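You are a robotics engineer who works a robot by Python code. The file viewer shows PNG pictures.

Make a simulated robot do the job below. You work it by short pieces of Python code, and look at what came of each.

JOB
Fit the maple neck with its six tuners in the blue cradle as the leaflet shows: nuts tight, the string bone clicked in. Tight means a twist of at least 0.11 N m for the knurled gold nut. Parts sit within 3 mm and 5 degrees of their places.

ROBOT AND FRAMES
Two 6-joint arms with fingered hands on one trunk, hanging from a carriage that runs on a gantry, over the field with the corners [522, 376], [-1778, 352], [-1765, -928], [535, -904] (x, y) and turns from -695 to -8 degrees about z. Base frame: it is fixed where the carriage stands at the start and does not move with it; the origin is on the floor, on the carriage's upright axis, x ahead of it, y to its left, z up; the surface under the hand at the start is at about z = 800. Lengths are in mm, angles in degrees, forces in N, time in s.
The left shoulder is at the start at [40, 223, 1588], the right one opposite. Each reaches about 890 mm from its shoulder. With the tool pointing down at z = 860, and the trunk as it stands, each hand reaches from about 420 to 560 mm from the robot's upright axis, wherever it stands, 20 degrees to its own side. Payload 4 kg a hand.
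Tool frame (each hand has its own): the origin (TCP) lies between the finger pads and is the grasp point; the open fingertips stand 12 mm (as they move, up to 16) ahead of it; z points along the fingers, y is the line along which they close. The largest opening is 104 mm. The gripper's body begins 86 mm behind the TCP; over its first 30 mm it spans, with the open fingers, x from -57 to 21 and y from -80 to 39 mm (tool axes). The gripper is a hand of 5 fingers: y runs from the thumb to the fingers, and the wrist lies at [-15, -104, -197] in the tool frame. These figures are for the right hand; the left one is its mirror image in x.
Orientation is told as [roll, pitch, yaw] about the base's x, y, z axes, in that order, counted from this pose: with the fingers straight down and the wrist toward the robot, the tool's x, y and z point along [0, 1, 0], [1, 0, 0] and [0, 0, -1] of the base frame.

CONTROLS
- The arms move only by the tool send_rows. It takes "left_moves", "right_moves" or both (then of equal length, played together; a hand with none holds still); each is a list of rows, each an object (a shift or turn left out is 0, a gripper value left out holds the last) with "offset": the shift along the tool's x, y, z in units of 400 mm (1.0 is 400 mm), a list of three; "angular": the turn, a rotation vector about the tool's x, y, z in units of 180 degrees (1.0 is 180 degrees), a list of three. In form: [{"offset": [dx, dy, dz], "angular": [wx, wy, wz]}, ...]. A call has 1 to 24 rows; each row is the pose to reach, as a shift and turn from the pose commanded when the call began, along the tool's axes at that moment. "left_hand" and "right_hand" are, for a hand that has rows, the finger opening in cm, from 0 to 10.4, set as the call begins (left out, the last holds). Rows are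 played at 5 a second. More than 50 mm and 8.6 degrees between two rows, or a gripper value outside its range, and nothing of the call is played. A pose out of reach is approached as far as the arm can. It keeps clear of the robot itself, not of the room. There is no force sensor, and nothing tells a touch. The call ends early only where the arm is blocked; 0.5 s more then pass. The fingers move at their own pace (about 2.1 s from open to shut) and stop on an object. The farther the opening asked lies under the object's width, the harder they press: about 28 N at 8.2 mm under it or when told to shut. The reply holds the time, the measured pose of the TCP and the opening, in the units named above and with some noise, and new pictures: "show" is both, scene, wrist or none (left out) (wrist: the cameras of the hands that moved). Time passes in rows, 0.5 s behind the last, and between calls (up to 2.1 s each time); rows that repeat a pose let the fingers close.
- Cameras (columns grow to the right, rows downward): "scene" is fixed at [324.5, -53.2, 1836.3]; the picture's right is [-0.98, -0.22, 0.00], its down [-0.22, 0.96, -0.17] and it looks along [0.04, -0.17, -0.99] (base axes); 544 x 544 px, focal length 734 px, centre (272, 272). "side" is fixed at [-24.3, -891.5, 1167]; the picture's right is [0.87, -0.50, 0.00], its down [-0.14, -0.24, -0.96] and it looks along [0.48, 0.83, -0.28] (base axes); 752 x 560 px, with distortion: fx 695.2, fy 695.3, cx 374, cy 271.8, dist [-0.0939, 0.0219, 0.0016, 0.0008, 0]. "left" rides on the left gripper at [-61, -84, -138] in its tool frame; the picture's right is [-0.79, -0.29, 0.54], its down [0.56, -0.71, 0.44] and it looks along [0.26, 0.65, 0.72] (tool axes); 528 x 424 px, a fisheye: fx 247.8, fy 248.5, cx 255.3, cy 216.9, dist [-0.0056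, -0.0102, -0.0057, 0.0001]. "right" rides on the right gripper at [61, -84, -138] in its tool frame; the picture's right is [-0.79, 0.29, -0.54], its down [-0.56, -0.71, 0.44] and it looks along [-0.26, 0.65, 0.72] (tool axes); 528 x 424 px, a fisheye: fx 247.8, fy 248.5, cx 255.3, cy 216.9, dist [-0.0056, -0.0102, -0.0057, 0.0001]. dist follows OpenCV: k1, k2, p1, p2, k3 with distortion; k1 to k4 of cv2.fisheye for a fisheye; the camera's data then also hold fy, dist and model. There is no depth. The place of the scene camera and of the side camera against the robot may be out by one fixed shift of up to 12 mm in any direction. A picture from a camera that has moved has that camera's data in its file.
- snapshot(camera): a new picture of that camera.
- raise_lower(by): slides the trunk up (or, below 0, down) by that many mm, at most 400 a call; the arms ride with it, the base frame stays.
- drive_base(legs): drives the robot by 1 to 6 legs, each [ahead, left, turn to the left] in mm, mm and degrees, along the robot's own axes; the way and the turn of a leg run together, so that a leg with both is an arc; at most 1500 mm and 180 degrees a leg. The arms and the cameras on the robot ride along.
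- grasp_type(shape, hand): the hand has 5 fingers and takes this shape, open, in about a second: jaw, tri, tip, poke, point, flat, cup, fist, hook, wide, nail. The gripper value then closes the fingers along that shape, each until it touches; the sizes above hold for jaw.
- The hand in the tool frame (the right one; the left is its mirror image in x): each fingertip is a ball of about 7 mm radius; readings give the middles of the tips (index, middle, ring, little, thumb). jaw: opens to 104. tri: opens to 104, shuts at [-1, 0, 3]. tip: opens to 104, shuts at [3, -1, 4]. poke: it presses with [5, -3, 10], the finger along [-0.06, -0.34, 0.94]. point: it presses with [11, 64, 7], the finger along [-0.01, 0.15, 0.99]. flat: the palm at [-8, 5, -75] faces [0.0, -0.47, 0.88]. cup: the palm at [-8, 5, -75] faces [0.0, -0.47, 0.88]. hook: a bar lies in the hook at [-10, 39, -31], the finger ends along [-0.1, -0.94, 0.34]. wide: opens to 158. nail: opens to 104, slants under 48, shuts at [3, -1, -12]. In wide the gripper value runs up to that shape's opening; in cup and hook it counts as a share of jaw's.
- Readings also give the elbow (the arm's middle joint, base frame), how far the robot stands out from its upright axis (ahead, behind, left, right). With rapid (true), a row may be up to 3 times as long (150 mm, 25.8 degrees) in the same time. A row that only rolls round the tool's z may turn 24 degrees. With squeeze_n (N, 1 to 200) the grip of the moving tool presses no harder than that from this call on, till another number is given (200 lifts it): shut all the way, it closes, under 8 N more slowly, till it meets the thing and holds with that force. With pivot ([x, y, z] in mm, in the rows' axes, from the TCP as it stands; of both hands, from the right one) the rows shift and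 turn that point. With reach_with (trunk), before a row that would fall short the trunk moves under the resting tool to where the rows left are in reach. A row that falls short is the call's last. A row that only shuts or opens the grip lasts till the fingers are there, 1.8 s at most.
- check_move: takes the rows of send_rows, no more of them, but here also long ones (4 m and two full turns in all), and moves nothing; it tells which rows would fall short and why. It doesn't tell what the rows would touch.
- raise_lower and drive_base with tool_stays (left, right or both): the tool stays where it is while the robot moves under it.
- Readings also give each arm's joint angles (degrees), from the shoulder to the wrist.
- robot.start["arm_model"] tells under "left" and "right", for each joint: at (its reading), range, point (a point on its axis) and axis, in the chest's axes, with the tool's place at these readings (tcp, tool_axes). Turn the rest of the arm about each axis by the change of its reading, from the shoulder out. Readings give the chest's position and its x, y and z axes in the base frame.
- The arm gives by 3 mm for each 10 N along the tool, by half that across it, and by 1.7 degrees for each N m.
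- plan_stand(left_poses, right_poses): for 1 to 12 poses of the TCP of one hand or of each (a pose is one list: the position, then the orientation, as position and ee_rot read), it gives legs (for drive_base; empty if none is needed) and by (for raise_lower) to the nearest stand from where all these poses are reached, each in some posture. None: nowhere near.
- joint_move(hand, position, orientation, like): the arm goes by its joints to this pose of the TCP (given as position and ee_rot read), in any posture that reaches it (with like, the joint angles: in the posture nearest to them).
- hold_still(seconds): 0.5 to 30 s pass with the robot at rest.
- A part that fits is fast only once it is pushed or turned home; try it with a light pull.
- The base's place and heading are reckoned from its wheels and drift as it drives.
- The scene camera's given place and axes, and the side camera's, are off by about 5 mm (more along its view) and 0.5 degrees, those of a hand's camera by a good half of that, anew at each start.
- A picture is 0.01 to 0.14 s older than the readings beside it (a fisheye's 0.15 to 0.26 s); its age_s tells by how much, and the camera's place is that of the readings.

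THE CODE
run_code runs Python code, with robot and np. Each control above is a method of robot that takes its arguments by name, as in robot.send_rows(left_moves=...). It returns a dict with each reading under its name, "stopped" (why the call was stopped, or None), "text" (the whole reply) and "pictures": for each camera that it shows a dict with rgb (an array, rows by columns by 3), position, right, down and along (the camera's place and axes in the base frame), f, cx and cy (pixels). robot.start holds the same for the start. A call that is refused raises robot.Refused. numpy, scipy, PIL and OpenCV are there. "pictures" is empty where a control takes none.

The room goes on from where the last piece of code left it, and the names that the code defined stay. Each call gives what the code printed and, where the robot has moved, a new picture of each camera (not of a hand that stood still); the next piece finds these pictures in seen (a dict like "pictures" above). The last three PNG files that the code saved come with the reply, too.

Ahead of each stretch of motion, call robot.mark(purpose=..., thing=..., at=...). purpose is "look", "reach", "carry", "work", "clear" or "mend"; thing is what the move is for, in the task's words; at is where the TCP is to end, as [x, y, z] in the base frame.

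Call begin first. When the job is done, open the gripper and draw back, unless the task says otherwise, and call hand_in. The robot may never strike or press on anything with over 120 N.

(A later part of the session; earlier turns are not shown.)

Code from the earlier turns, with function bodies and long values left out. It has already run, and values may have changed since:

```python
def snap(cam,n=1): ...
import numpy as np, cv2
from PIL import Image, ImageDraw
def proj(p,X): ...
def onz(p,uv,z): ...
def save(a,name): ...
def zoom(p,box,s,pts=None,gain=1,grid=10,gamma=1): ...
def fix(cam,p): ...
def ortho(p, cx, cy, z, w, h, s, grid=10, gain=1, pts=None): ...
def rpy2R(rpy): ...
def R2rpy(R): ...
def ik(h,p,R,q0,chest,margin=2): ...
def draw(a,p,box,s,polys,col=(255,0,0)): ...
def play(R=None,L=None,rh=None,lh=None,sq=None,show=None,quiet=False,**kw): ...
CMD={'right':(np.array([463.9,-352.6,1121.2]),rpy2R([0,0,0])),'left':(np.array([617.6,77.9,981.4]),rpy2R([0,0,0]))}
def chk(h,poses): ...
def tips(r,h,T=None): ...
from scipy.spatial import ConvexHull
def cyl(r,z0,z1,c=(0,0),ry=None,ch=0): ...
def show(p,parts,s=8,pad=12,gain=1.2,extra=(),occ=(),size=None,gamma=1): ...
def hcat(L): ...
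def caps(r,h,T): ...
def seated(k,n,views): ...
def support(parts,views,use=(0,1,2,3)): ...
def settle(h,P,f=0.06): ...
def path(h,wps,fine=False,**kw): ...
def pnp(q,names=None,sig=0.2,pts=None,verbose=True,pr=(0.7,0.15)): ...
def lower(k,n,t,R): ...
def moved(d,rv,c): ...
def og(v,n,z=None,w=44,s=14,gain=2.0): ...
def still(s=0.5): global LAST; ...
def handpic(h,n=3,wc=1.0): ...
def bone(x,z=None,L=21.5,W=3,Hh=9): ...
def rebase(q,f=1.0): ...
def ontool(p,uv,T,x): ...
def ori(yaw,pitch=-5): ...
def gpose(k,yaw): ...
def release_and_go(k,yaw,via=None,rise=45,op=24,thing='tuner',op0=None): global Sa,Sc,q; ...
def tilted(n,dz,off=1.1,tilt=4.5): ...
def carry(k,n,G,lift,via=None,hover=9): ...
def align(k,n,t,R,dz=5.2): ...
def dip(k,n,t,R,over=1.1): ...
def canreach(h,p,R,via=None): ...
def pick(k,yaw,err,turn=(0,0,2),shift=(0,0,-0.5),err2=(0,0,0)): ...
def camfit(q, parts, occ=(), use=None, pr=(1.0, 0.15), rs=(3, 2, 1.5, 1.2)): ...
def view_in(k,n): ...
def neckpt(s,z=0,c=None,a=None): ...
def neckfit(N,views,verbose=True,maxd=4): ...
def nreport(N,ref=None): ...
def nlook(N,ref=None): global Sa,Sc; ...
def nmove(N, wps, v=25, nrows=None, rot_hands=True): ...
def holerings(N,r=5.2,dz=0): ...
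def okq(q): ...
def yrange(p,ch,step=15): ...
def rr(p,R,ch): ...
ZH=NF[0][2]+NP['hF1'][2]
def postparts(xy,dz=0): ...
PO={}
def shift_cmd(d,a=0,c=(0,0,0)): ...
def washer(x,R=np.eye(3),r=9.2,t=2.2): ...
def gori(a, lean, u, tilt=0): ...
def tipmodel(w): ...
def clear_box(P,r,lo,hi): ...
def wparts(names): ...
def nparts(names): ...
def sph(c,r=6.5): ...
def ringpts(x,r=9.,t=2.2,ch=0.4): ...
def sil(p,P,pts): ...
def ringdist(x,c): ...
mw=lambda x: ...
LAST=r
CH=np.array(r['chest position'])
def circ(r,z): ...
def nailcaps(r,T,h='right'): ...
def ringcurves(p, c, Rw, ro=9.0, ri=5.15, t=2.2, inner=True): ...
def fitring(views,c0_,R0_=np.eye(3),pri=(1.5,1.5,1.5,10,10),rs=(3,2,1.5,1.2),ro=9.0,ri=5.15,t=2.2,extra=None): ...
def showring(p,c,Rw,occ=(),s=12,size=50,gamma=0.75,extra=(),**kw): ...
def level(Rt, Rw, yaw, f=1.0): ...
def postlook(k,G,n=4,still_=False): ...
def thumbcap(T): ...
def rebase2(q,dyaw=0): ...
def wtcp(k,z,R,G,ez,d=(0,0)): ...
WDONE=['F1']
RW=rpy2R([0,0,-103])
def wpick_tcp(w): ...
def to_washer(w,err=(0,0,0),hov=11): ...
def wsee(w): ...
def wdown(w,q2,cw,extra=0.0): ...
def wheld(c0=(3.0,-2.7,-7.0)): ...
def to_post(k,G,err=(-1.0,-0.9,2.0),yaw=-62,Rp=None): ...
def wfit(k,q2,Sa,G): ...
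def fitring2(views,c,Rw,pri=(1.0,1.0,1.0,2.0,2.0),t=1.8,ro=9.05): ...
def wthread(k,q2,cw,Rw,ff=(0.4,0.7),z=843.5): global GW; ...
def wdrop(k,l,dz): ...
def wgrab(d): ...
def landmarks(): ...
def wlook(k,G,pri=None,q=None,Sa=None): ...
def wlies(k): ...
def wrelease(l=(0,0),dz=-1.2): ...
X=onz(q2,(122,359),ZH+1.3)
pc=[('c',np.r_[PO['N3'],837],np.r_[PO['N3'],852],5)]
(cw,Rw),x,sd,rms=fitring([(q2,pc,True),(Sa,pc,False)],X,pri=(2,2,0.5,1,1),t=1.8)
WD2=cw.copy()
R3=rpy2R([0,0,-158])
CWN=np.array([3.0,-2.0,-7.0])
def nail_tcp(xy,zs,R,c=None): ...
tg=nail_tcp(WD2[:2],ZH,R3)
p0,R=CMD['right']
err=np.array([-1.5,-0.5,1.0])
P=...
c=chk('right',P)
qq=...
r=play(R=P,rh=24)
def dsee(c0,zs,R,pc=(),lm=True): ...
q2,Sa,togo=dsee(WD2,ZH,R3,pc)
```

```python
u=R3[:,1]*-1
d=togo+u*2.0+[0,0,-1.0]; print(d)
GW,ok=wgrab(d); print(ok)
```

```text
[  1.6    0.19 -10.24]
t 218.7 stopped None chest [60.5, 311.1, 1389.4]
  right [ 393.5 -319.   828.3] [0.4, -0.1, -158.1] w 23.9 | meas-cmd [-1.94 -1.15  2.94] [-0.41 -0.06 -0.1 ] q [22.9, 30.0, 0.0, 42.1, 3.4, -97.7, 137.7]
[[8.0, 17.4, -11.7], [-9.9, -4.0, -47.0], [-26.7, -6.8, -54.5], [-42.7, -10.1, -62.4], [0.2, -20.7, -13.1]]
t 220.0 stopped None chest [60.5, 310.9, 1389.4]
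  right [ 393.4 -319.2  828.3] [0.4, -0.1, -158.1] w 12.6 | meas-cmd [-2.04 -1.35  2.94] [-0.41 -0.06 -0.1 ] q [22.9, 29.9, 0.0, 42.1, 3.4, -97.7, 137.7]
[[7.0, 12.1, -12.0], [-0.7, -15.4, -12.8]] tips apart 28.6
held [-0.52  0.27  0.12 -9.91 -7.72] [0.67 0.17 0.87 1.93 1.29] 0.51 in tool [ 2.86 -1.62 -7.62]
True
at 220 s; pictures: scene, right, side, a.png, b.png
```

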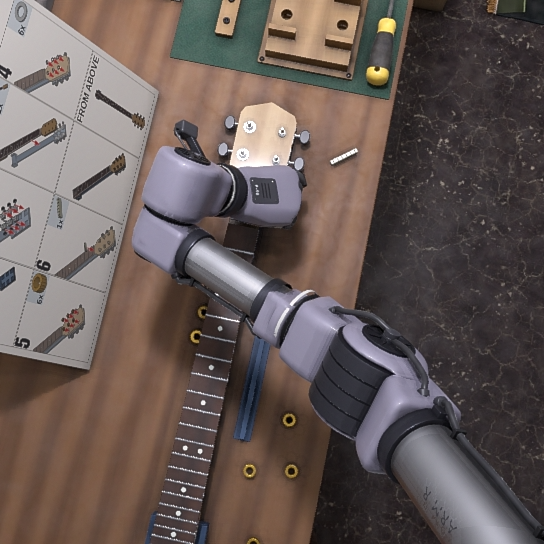

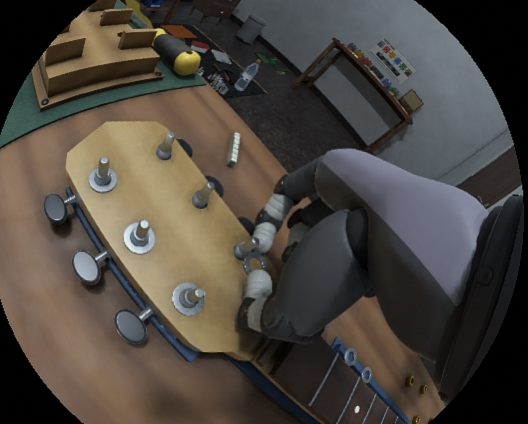

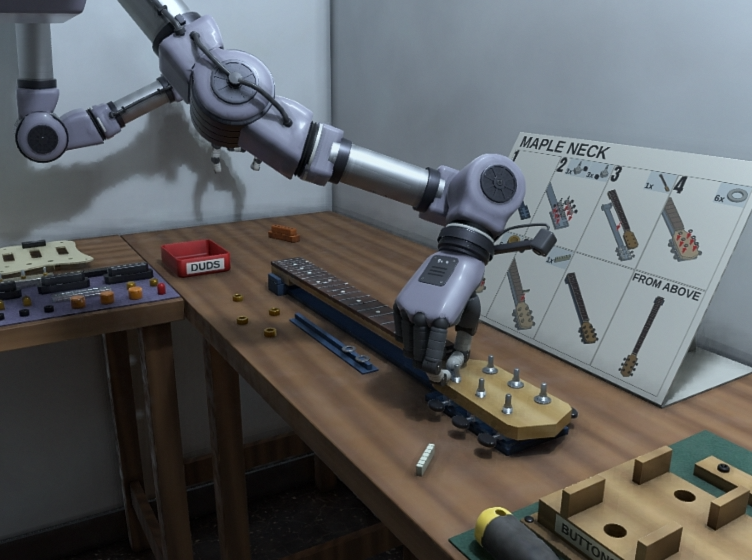

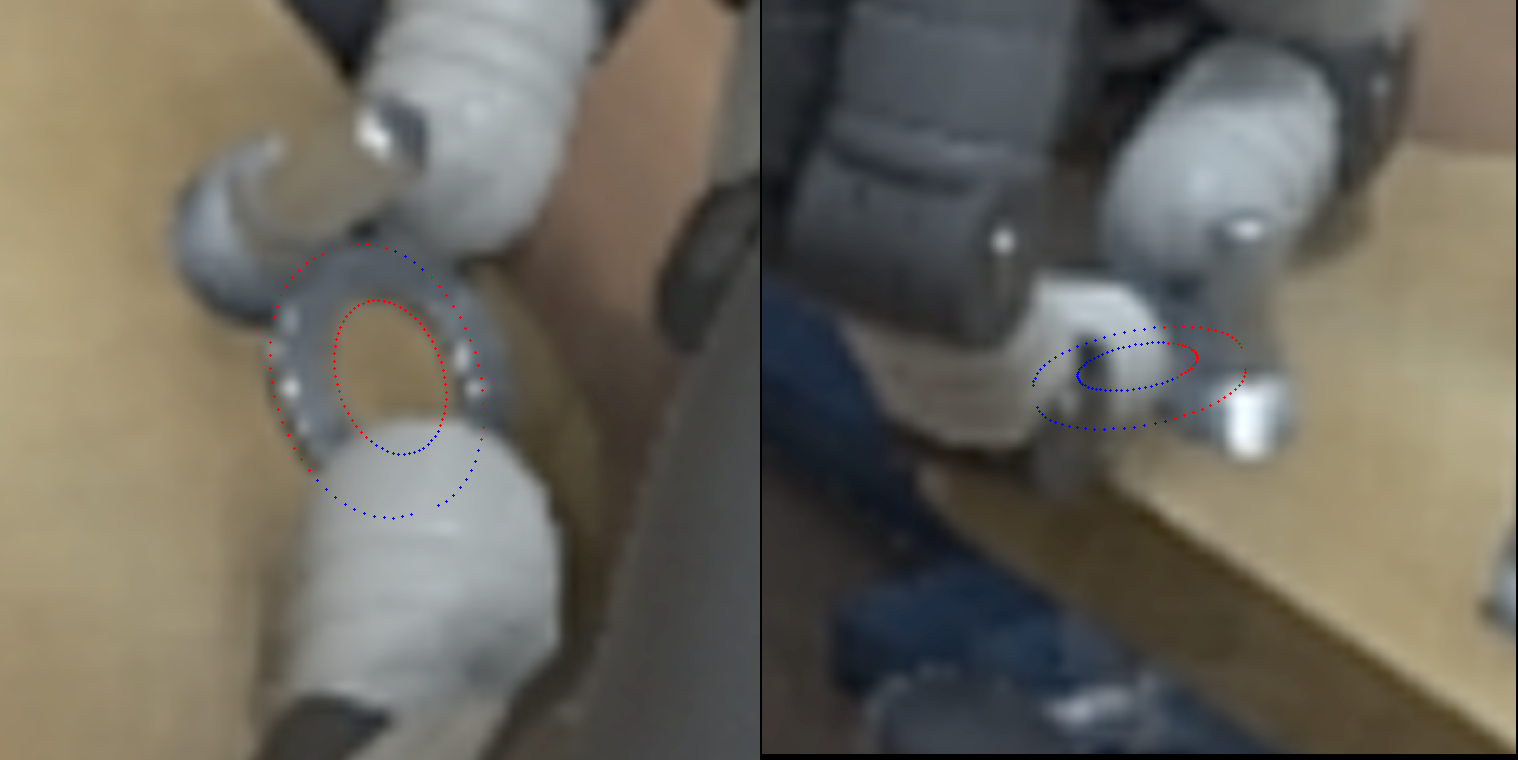

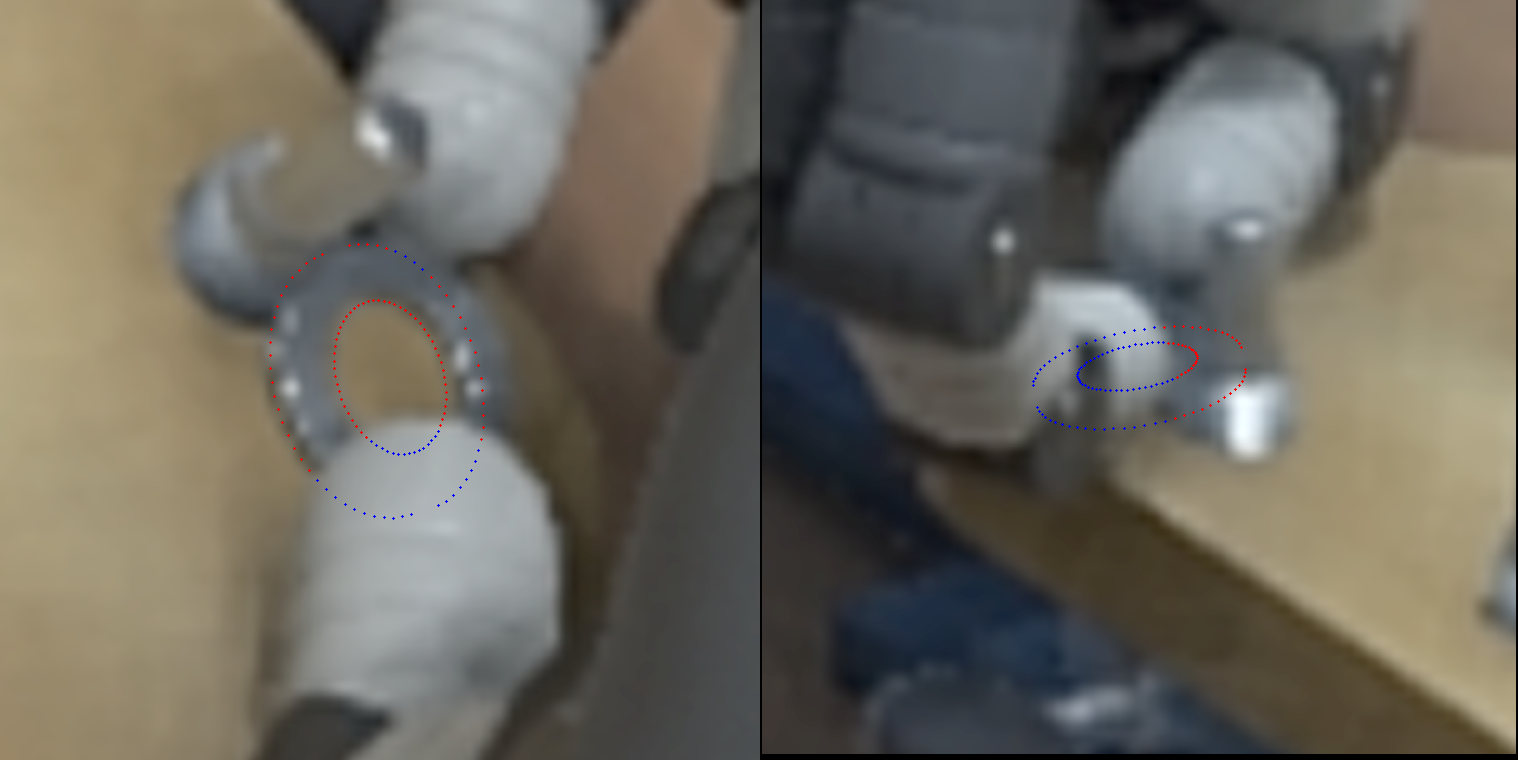

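```python
k='N3'; GW=(np.array([2.6,-1.8,-7.5]),rpy2R([0,0,0]).T); p0,R=CMD['right']
tg=np.r_[PO[k],859.3]-R@GW[0]-np.array([-1.5,0,0.5])
robot.mark(purpose='carry',thing='washer',at=(tg-[0,0,19]).tolist())
P=[(p0+[-0.3,1.2,z],R) for z in(4,12,20)]+[(np.r_[p0[:2]+[0,0.5],tg[2]+1],R),((np.r_[p0[:2],tg[2]+3]+tg)/2,R),(tg+[0,0.5,0.4],R),(tg,R)]
r=play(R=P,sq=3); print(r['right_fingertips'])
q2,Sa,cw,Rw=wlook(k,GW)
```

```text
t 221.6 stopped None chest [60.5, 311.2, 1389.4]
  right [ 394.8 -330.8  855.2] [0.2, 0.0, -158.1] w 11.3 | meas-cmd [-2.09  0.32  3.9 ] [-0.19 -0.07 -0.1 ] q [22.2, 32.3, 0.0, 46.6, 5.2, -101.6, 136.5]
[[6.8, 11.0, -10.6], [-10.2, -4.8, -53.4], [-26.3, -6.5, -62.3], [-41.8, -8.6, -66.8], [-0.7, -15.4, -12.8]]
camfit [-0.41  1.59  0.47 -0.02 -0.08 -0.16] [0.05 0.05 0.14 0.09 0.06 0.03] 0.69 tcp-cmd [-1.83  1.83  2.49]
ring 98.5 [0.19 0.12 0.24 1.23 0.94] 0.34 in tool [ 2.8  -1.85 -8.27] off [ -0.23   1.68 862.08] n [-0.04  0.01  1.  ]
at 222 s; pictures: scene, right, side, b.png, a.png
```

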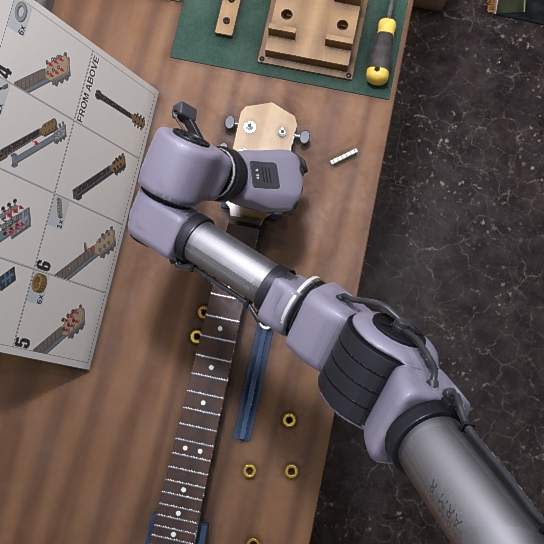

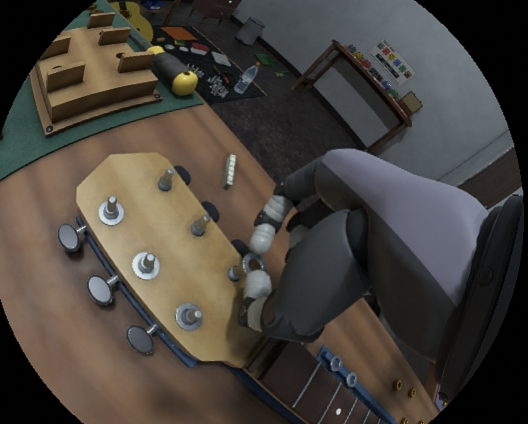

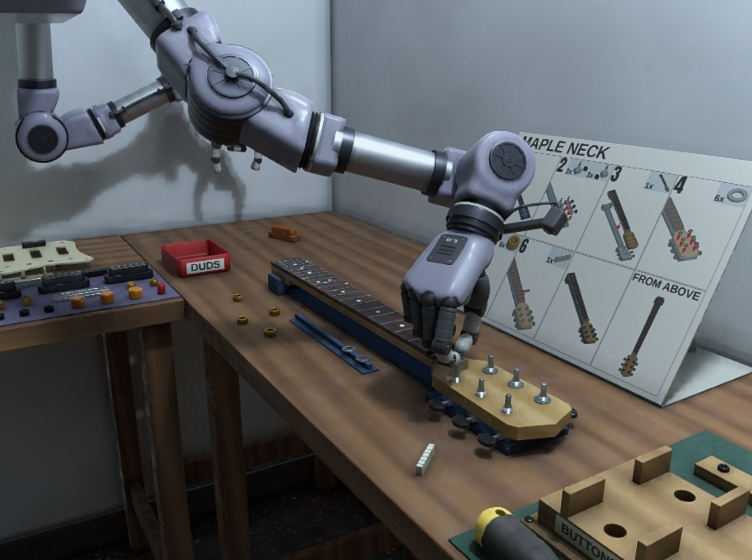

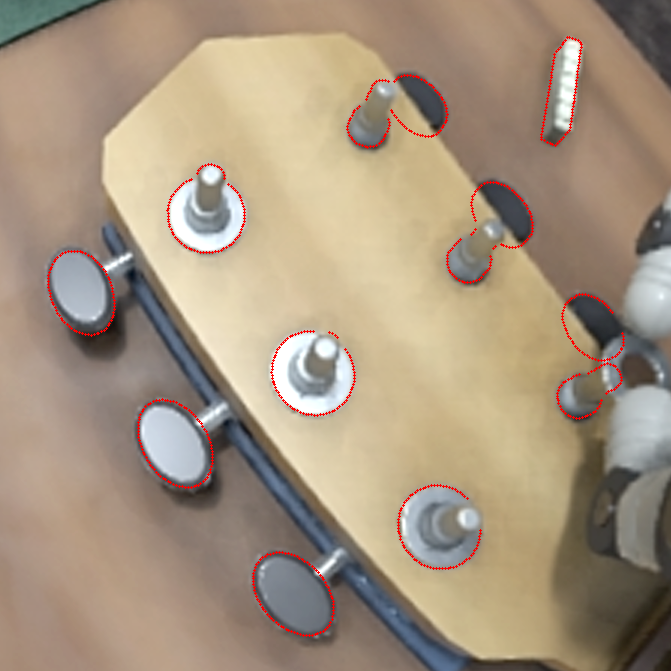

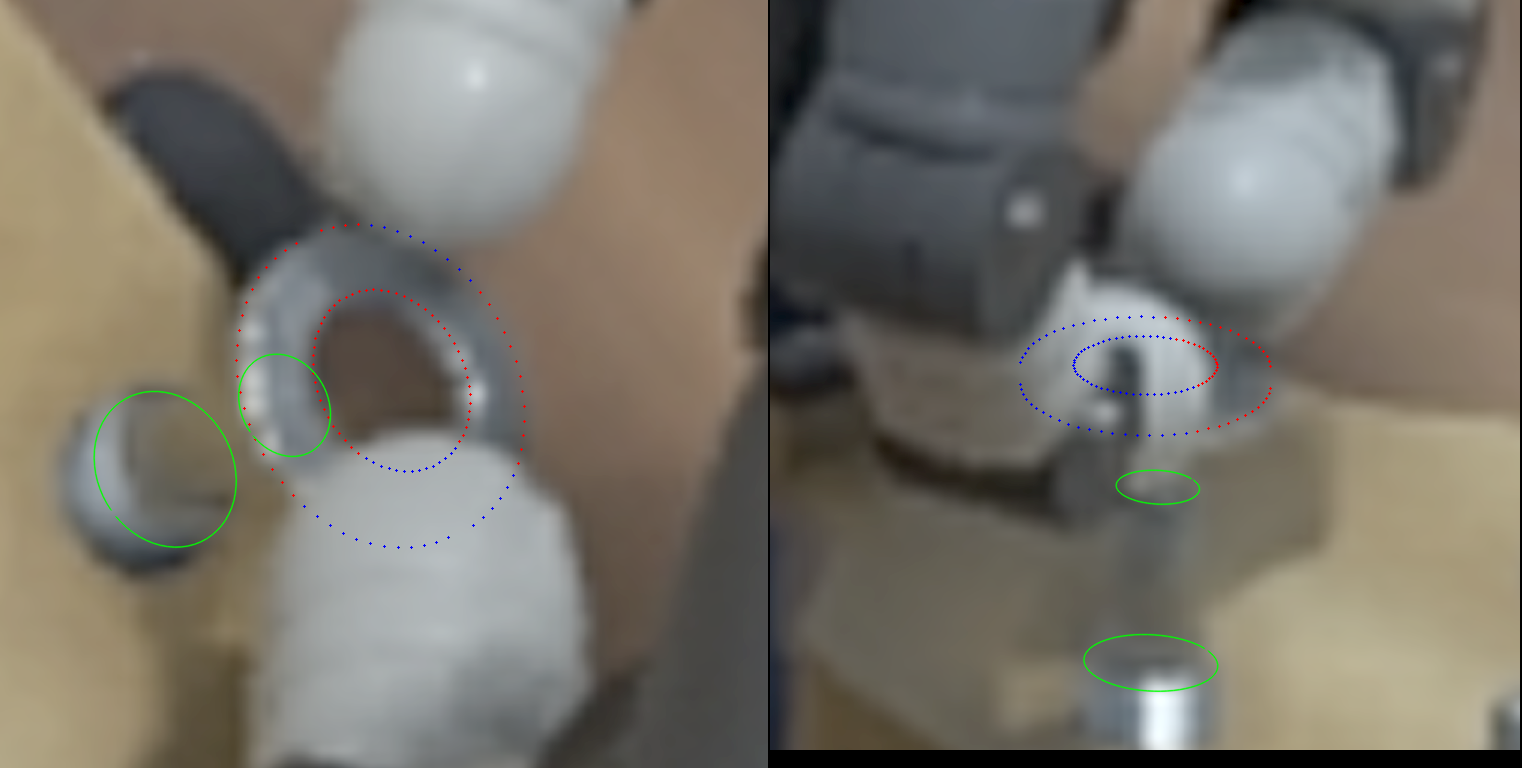

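```python
T=q2['T']; tp=tips(LAST,'right',T); print(tp[[0,4]]-np.r_[PO[k],0], cw-np.r_[PO[k],0])
Sa=fix('side',snap('side',12))
pp=[sph(tp[0]),sph(tp[4],7.5)]
uv=proj(Sa,cw); box=(uv[0]-22,uv[1]-22,uv[0]+22,uv[1]+26)
a=zoom(Sa,box,18,grid=5,gamma=0.75); b=a.copy()
for P_ in pp+[cyl(3,840,853.9,PO[k])]:
    u_=proj(Sa,P_); H=ConvexHull(u_); cv2.polylines(b,[np.round((u_[H.vertices]-box[:2])*18).astype(np.int32)],True,(255,0,0),1)
b=draw(b,Sa,box,18,[circ(9,0)+cw],(0,255,0))
save(hcat([a,b]),'a.png')
Sc=fix('scene',snap('scene',2))
```

```text
[[-10.69  -6.79 864.41]
 [ 11.04   9.97 866.61]] [ -0.23   1.68 862.08]
at 222 s; pictures: a.png
```

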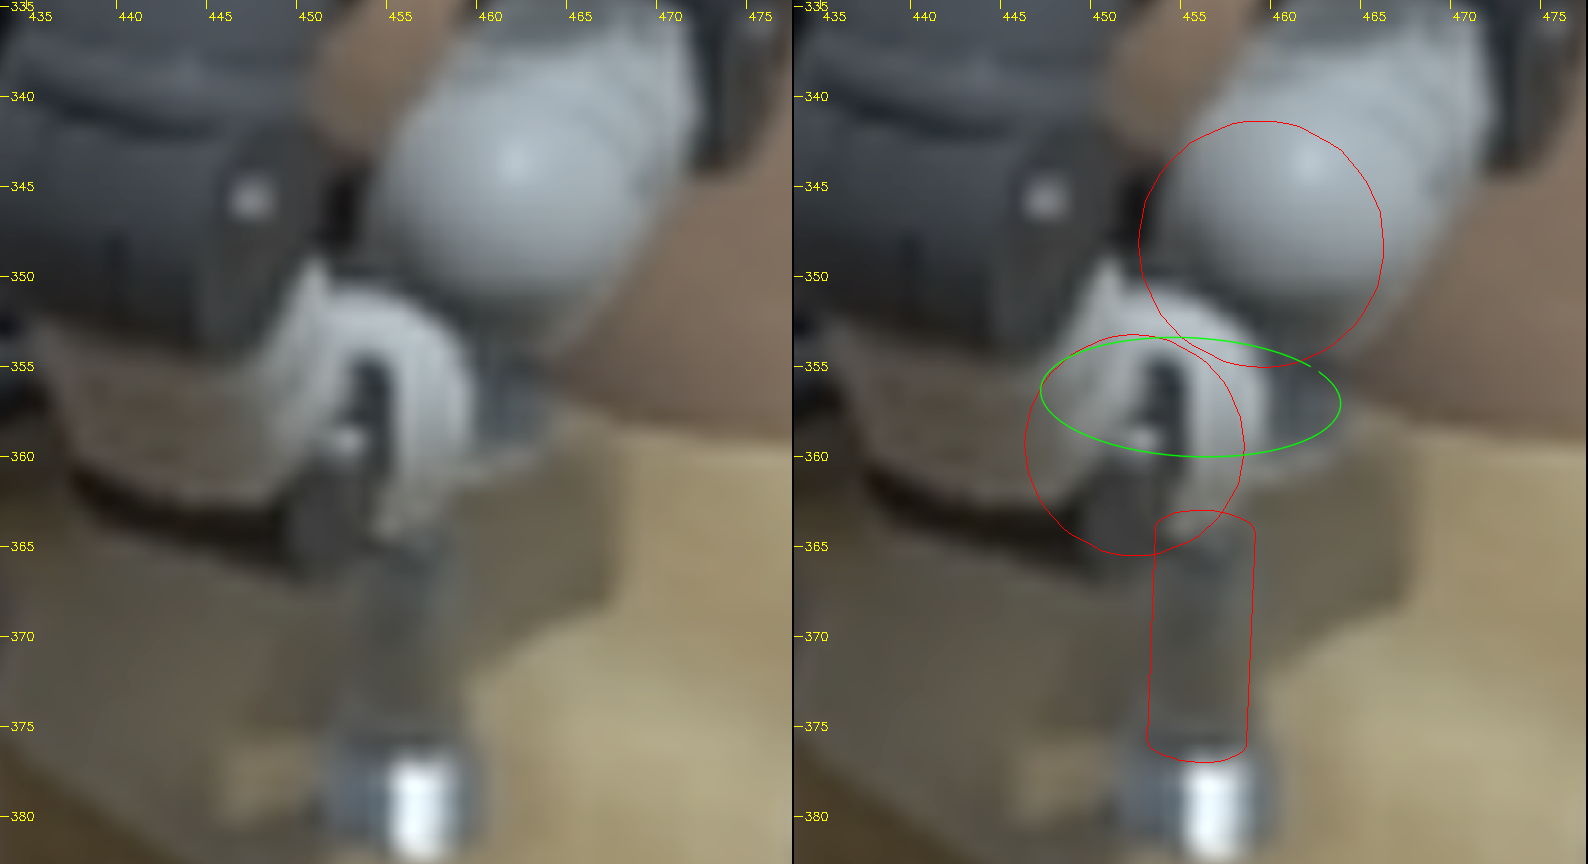

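```python
q2,Sa,cw,Rw=wthread(k,q2,np.r_[PO[k]+[0.3,0.1],861.5],Rw,ff=(0,0),z=843) if False else (q2,Sa,cw,Rw)
GW=(np.array([2.8,-1.8,-7.8]),rpy2R([0,0,0]).T); p0,R=CMD['right']; l=np.array([-0.3,-0.1,0])
P=settle('right',path('right',[(p0+l+[0,0,-3],R,5),(p0+l+[0,0,-18.5],R,6)],blend=10))
r=play(R=P); print(r['right_fingertips']); q2,Sa,cw,Rw=wlook(k,GW)
```

```text
t 222.8 stopped None chest [60.5, 311.1, 1389.4]
  right [ 396.  -330.8  835.5] [0.2, 0.0, -158.1] w 11.3 | meas-cmd [-0.59  0.42  2.7 ] [-0.19 -0.07 -0.1 ] q [25.1, 30.9, 0.0, 38.9, 3.0, -96.4, 136.2]
[[6.8, 11.0, -10.6], [-10.2, -4.8, -53.4], [-26.3, -6.5, -62.3], [-41.8, -8.6, -66.8], [-0.7, -15.4, -12.8]]
camfit [-0.85  1.32  0.44 -0.12  0.05 -0.17] [0.04 0.03 0.13 0.08 0.05 0.03] 0.67 tcp-cmd [-1.39  1.12  1.92]
ring 48.2 [0.27 0.14 0.34 1.5  1.54] 0.57 in tool [ 2.2  -1.43 -7.73] off [ -0.69   1.28 842.45] n [-0.06  0.06  1.  ]
at 223 s; pictures: scene, right, side, b.png, a.png
```

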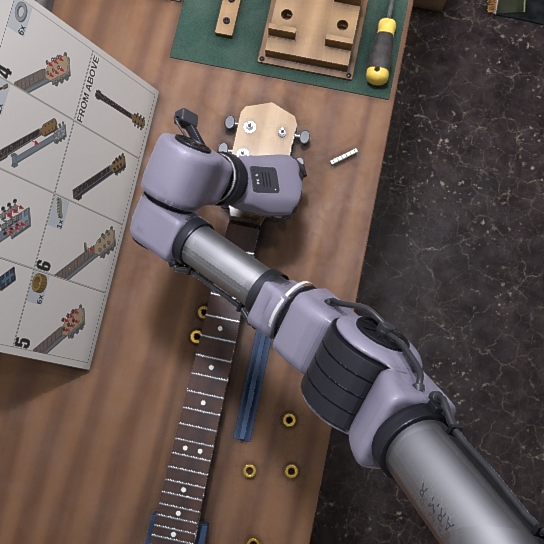

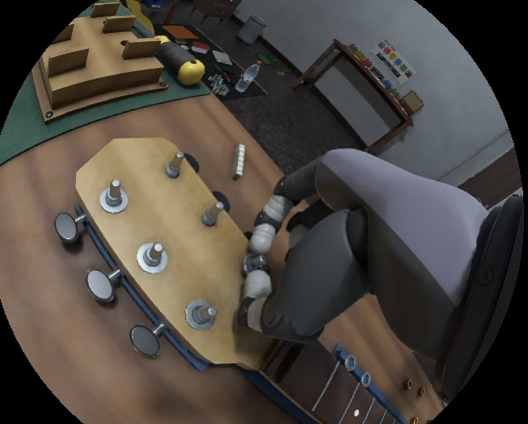

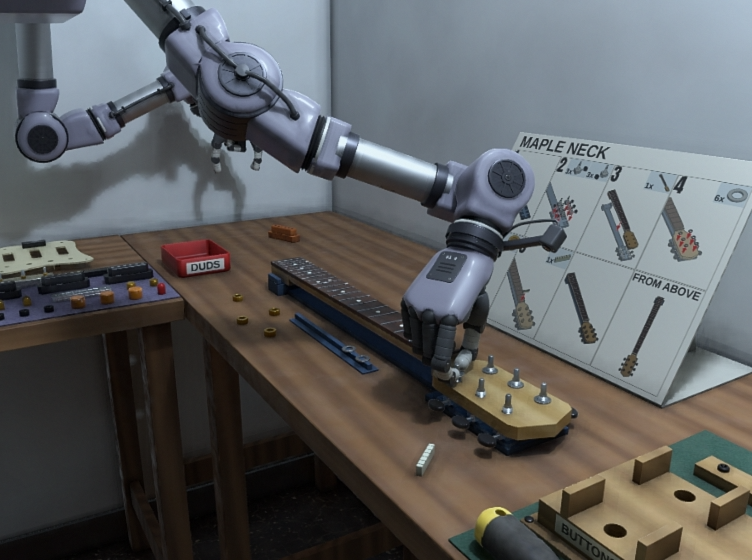

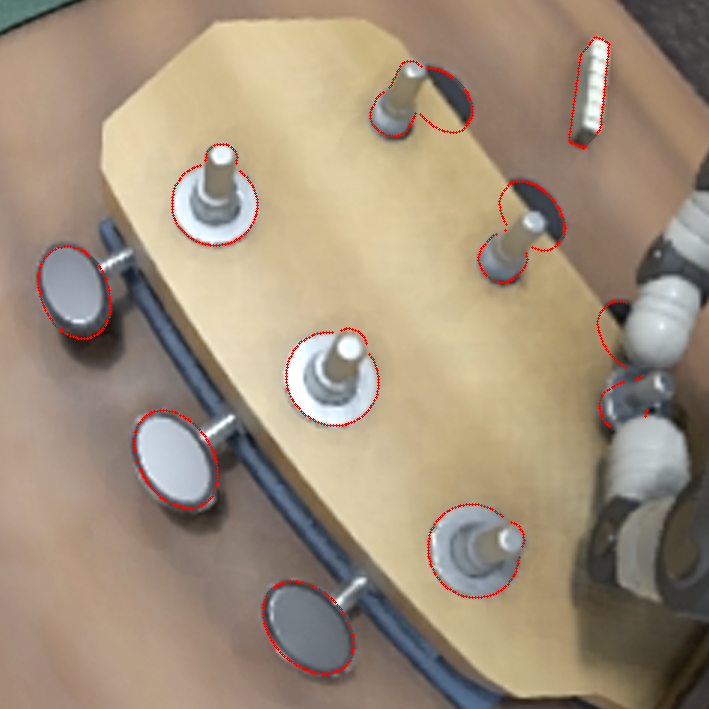

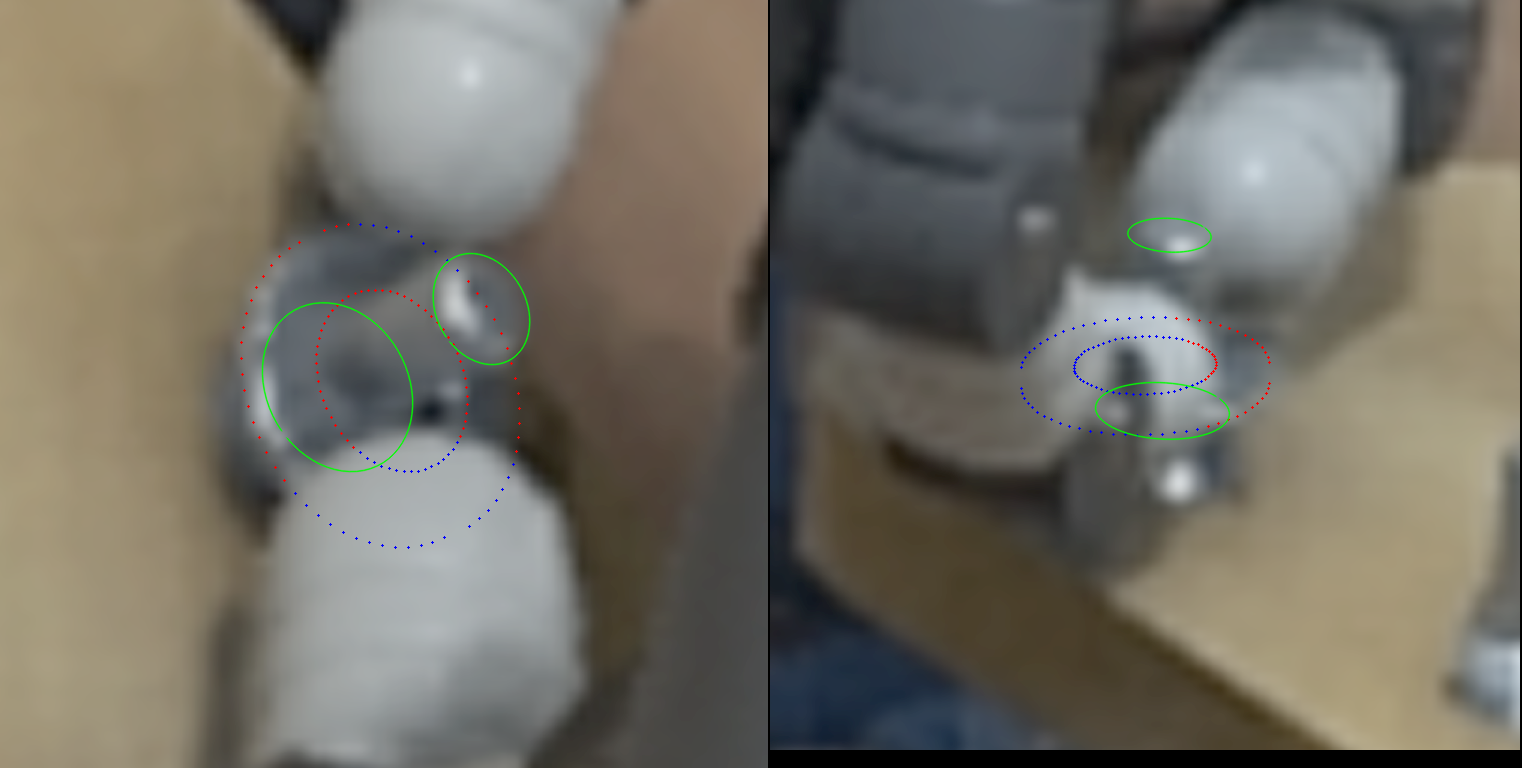

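```python
wrelease((0.0,-0.8),-3.0); WDONE.append(k)
def to_washer(w,err=(0,0,0),hov=11,wv=8):
    p0,R=CMD['right']; tg=wpick_tcp(w)-np.array(err,float)
    robot.mark(purpose='reach',thing='washer',at=wpick_tcp(w).tolist())
    P=settle('right',path('right',[(np.array([tg[0]+3,tg[1]-30,858.]),RW,44),(tg+[0,-4,hov+14],RW,35),(tg+[0,0,hov],RW,14)],w=wv)); c=chk('right',P); assert c.startswith('every'),c
    r=play(R=P,rh=24); print(len(P),r['right_fingertips'])
    return wsee(w)
q2,cw=to_washer('w2',err=(-1.0,0.0,0.0)); wlies(k)
```

```text
t 228.6 stopped None chest [60.5, 311.2, 1389.4]
  right [ 359.8 -152.4  816.8] [0.1, -0.3, -103.1] w 23.1 | meas-cmd [-0.33 -1.43  1.  ] [-0.31 -0.03 -0.1 ] q [-11.7, 13.3, 0.0, 92.7, -22.9, -90.7, 106.4]
11 [[8.3, 17.9, -11.0], [-9.8, -4.4, -47.8], [-26.1, -7.1, -54.7], [-41.9, -9.9, -61.7], [0.2, -19.1, -13.8]]
pnp 3 [-1.04 -0.19 -1.2  -0.09  0.   -0.09] rms 0.10 tcp-cmd [-1.03 -0.56 -0.44]
washer [0.6  0.08] [0.11 0.1 ] 0.58
tips [ 363.1  -170.79  826.46] [ 363.63 -132.9   829.06] to go [  0.03   0.56 -10.56] [   0.09   -0.29 -103.16]
lies N3 [ 0.37 -0.3  -0.92  0.35  0.1 ] 0.31
at 229 s; pictures: scene, right, side, a.png, c.png
```

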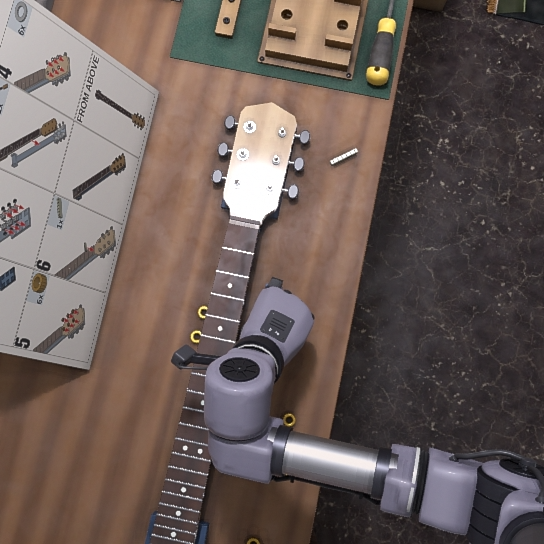

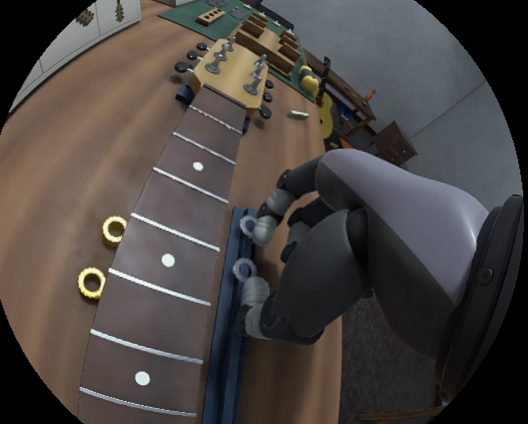

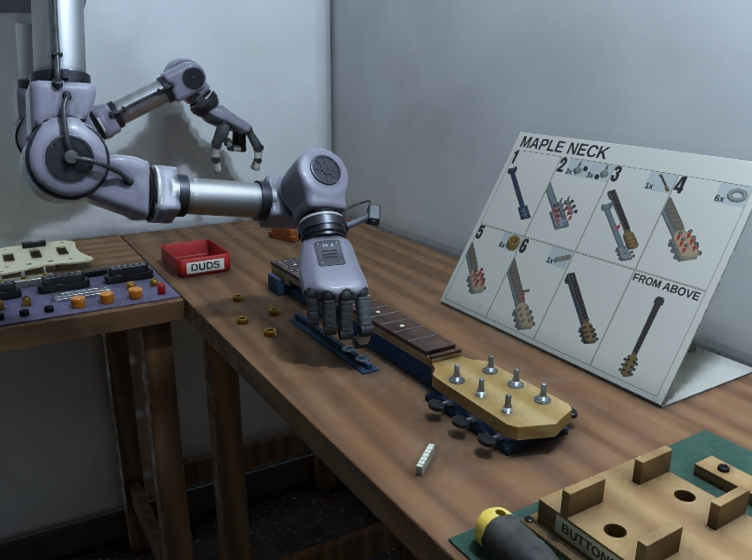

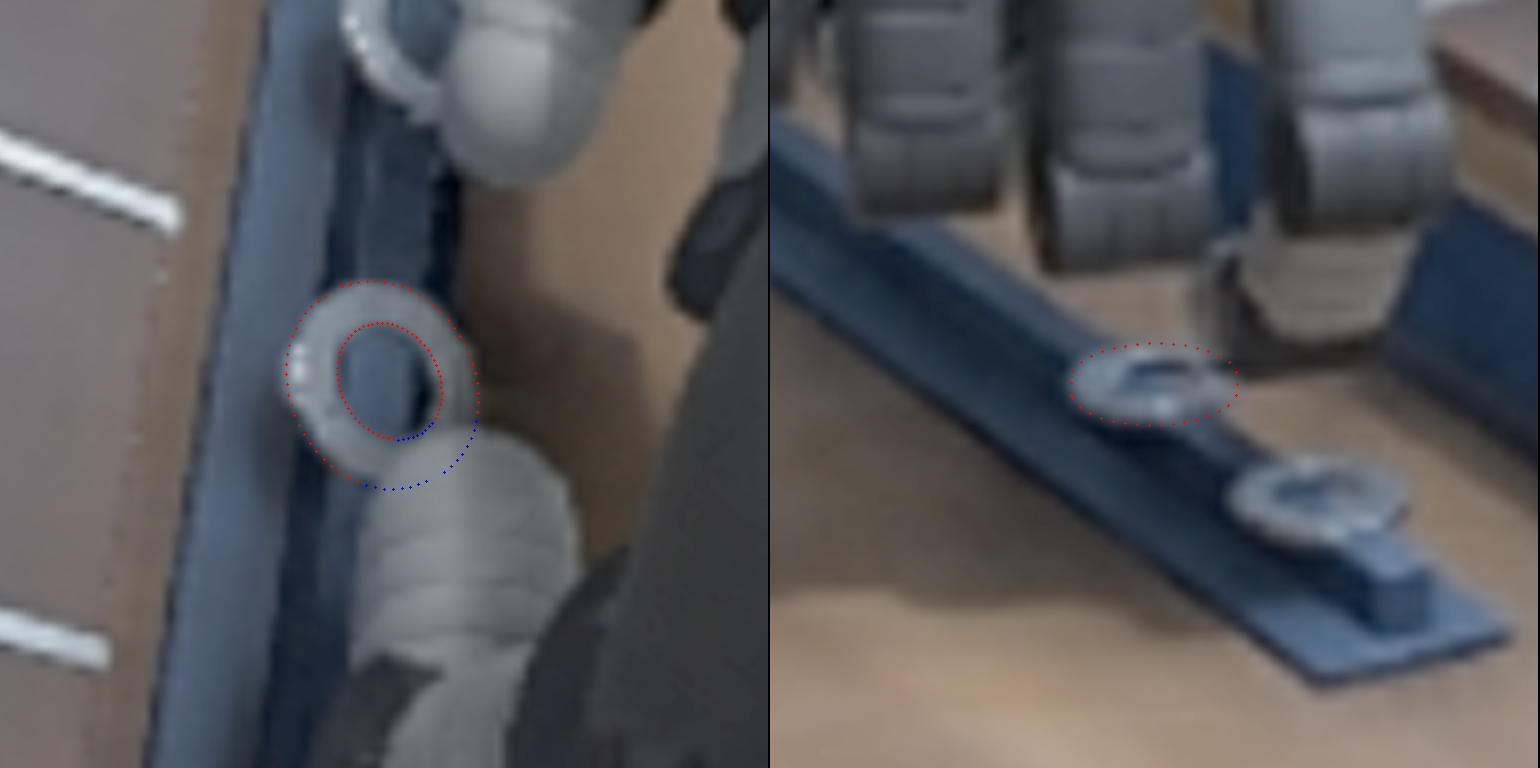

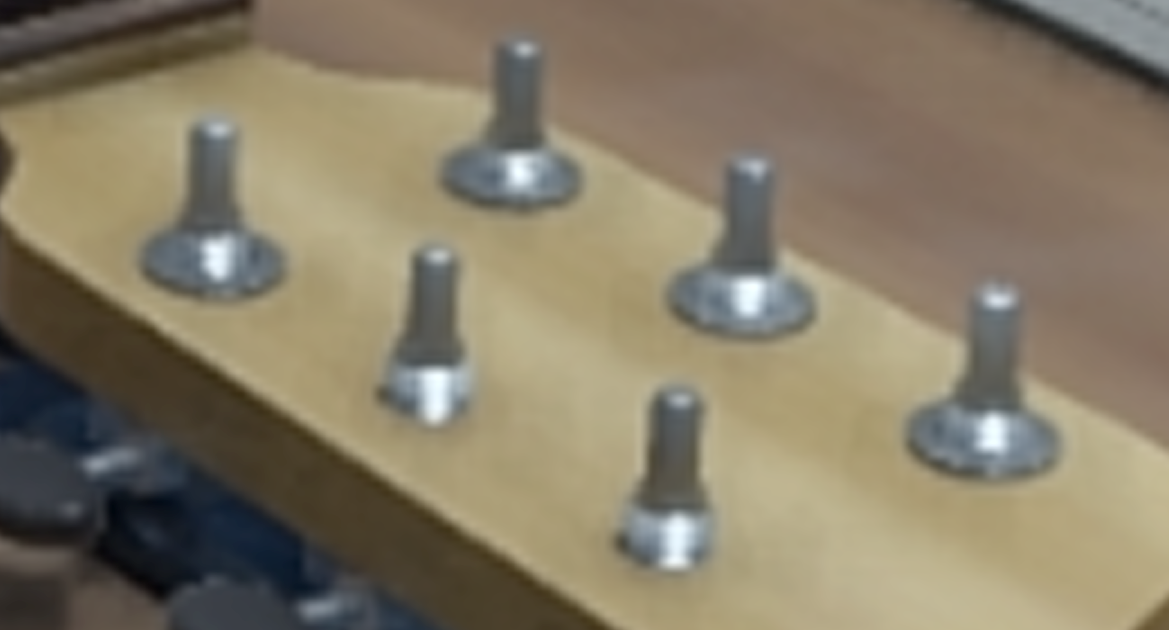

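```python
def to_post(k,G,err=(-1.0,-0.9,2.0),yaw=-62,Rp=None):
    p0,R=CMD['right']; Rp=rpy2R([0,0,yaw]) if Rp is None else Rp
    tg=np.r_[PO[k],859.5]-Rp@G[0]-np.array(err)
    robot.mark(purpose='carry',thing='washer',at=(tg-[0,0,19]).tolist())
    L=[(p0+[0,0,z],R) for z in(4,12)]
    mid=np.array([p0[0]+8,min(p0[1]-55,-215),862.])
    P=settle('right',L+path('right',[(p0+[0,-6,32],R,20),(mid,rpy2R([0,0,-90]),42),(tg+[-4,20,11],Rp,42),(tg,Rp,13)],w=7.5,start=L[-1])); c=chk('right',P); assert c.startswith('every'),c
    r=play(R=P,sq=2.5); print(len(P),r['right_fingertips'],r['right_gripper_width'])
    return wlook(k,G)
GW,ok=wgrab((0.9,-0.3,-13.6)); print(ok); save(np.array(Image.open('b.png')),'c.png')
if ok:
    k='N1'; GW=(GW[0]+[0.2,-0.3,0.0],rpy2R([0,0,0]).T); q2,Sa,cw,Rw=to_post(k,GW,err=(-1.5,-1.0,1.4))
```

```text
t 229.7 stopped None chest [60.5, 311.1, 1389.4]
  right [ 358.6 -152.6  805.2] [0.3, -0.4, -103.2] w 24.3 | meas-cmd [-2.43 -1.33  3.  ] [-0.46 -0.2  -0.2 ] q [-11.5, 12.9, 0.0, 90.2, -23.4, -88.6, 107.2]
[[8.0, 17.9, -12.2], [-9.8, -4.4, -47.8], [-26.1, -7.1, -54.7], [-41.9, -9.9, -61.7], [0.2, -19.1, -13.8]]
t 231.0 stopped None chest [60.5, 311.0, 1389.4]
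  right [ 358.9 -152.6  804.8] [0.2, -0.2, -103.1] w 12.3 | meas-cmd [-2.13 -1.33  2.6 ] [-0.24 -0.15 -0.1 ] q [-11.4, 12.9, 0.0, 90.1, -23.4, -88.6, 107.2]
[[7.2, 12.0, -11.7], [1.3, -15.5, -14.7]] tips apart 28.3
held [-0.23 -0.61  0.26 -2.42 -0.3 ] [0.48 0.48 0.84 2.21 1.61] 0.44 in tool [ 3.22 -1.35 -7.76]
True
t 233.9 stopped None chest [60.4, 311.2, 1389.4]
  right [ 397.5 -420.4  853.1] [0.1, 0.1, -62.0] w 10.4 | meas-cmd [-0.33 -0.65  2.76] [ 0.14 -0.04 -0.  ] q [-11.5, 49.3, 0.0, 67.5, 17.7, -42.4, 66.5]
13 [[7.3, 9.8, -11.8], [-9.6, -4.2, -53.6], [-26.6, -5.8, -59.9], [-42.3, -8.8, -65.7], [-0.3, -15.7, -13.0]] 10.4
camfit [-0.83 -0.61 -0.1  -0.18 -0.32  0.01] [0.05 0.06 0.13 0.09 0.07 0.03] 0.81 tcp-cmd [-1.54 -0.86  1.41]
ring 104.4 [0.14 0.15 0.13 0.95 1.31] 0.36 in tool [ 3.56 -2.4  -7.8 ] off [ -0.31   0.88 859.55] n [0.02 0.04 1.  ]
at 234 s; pictures: scene, right, side, c.png, b.png, a.png
```

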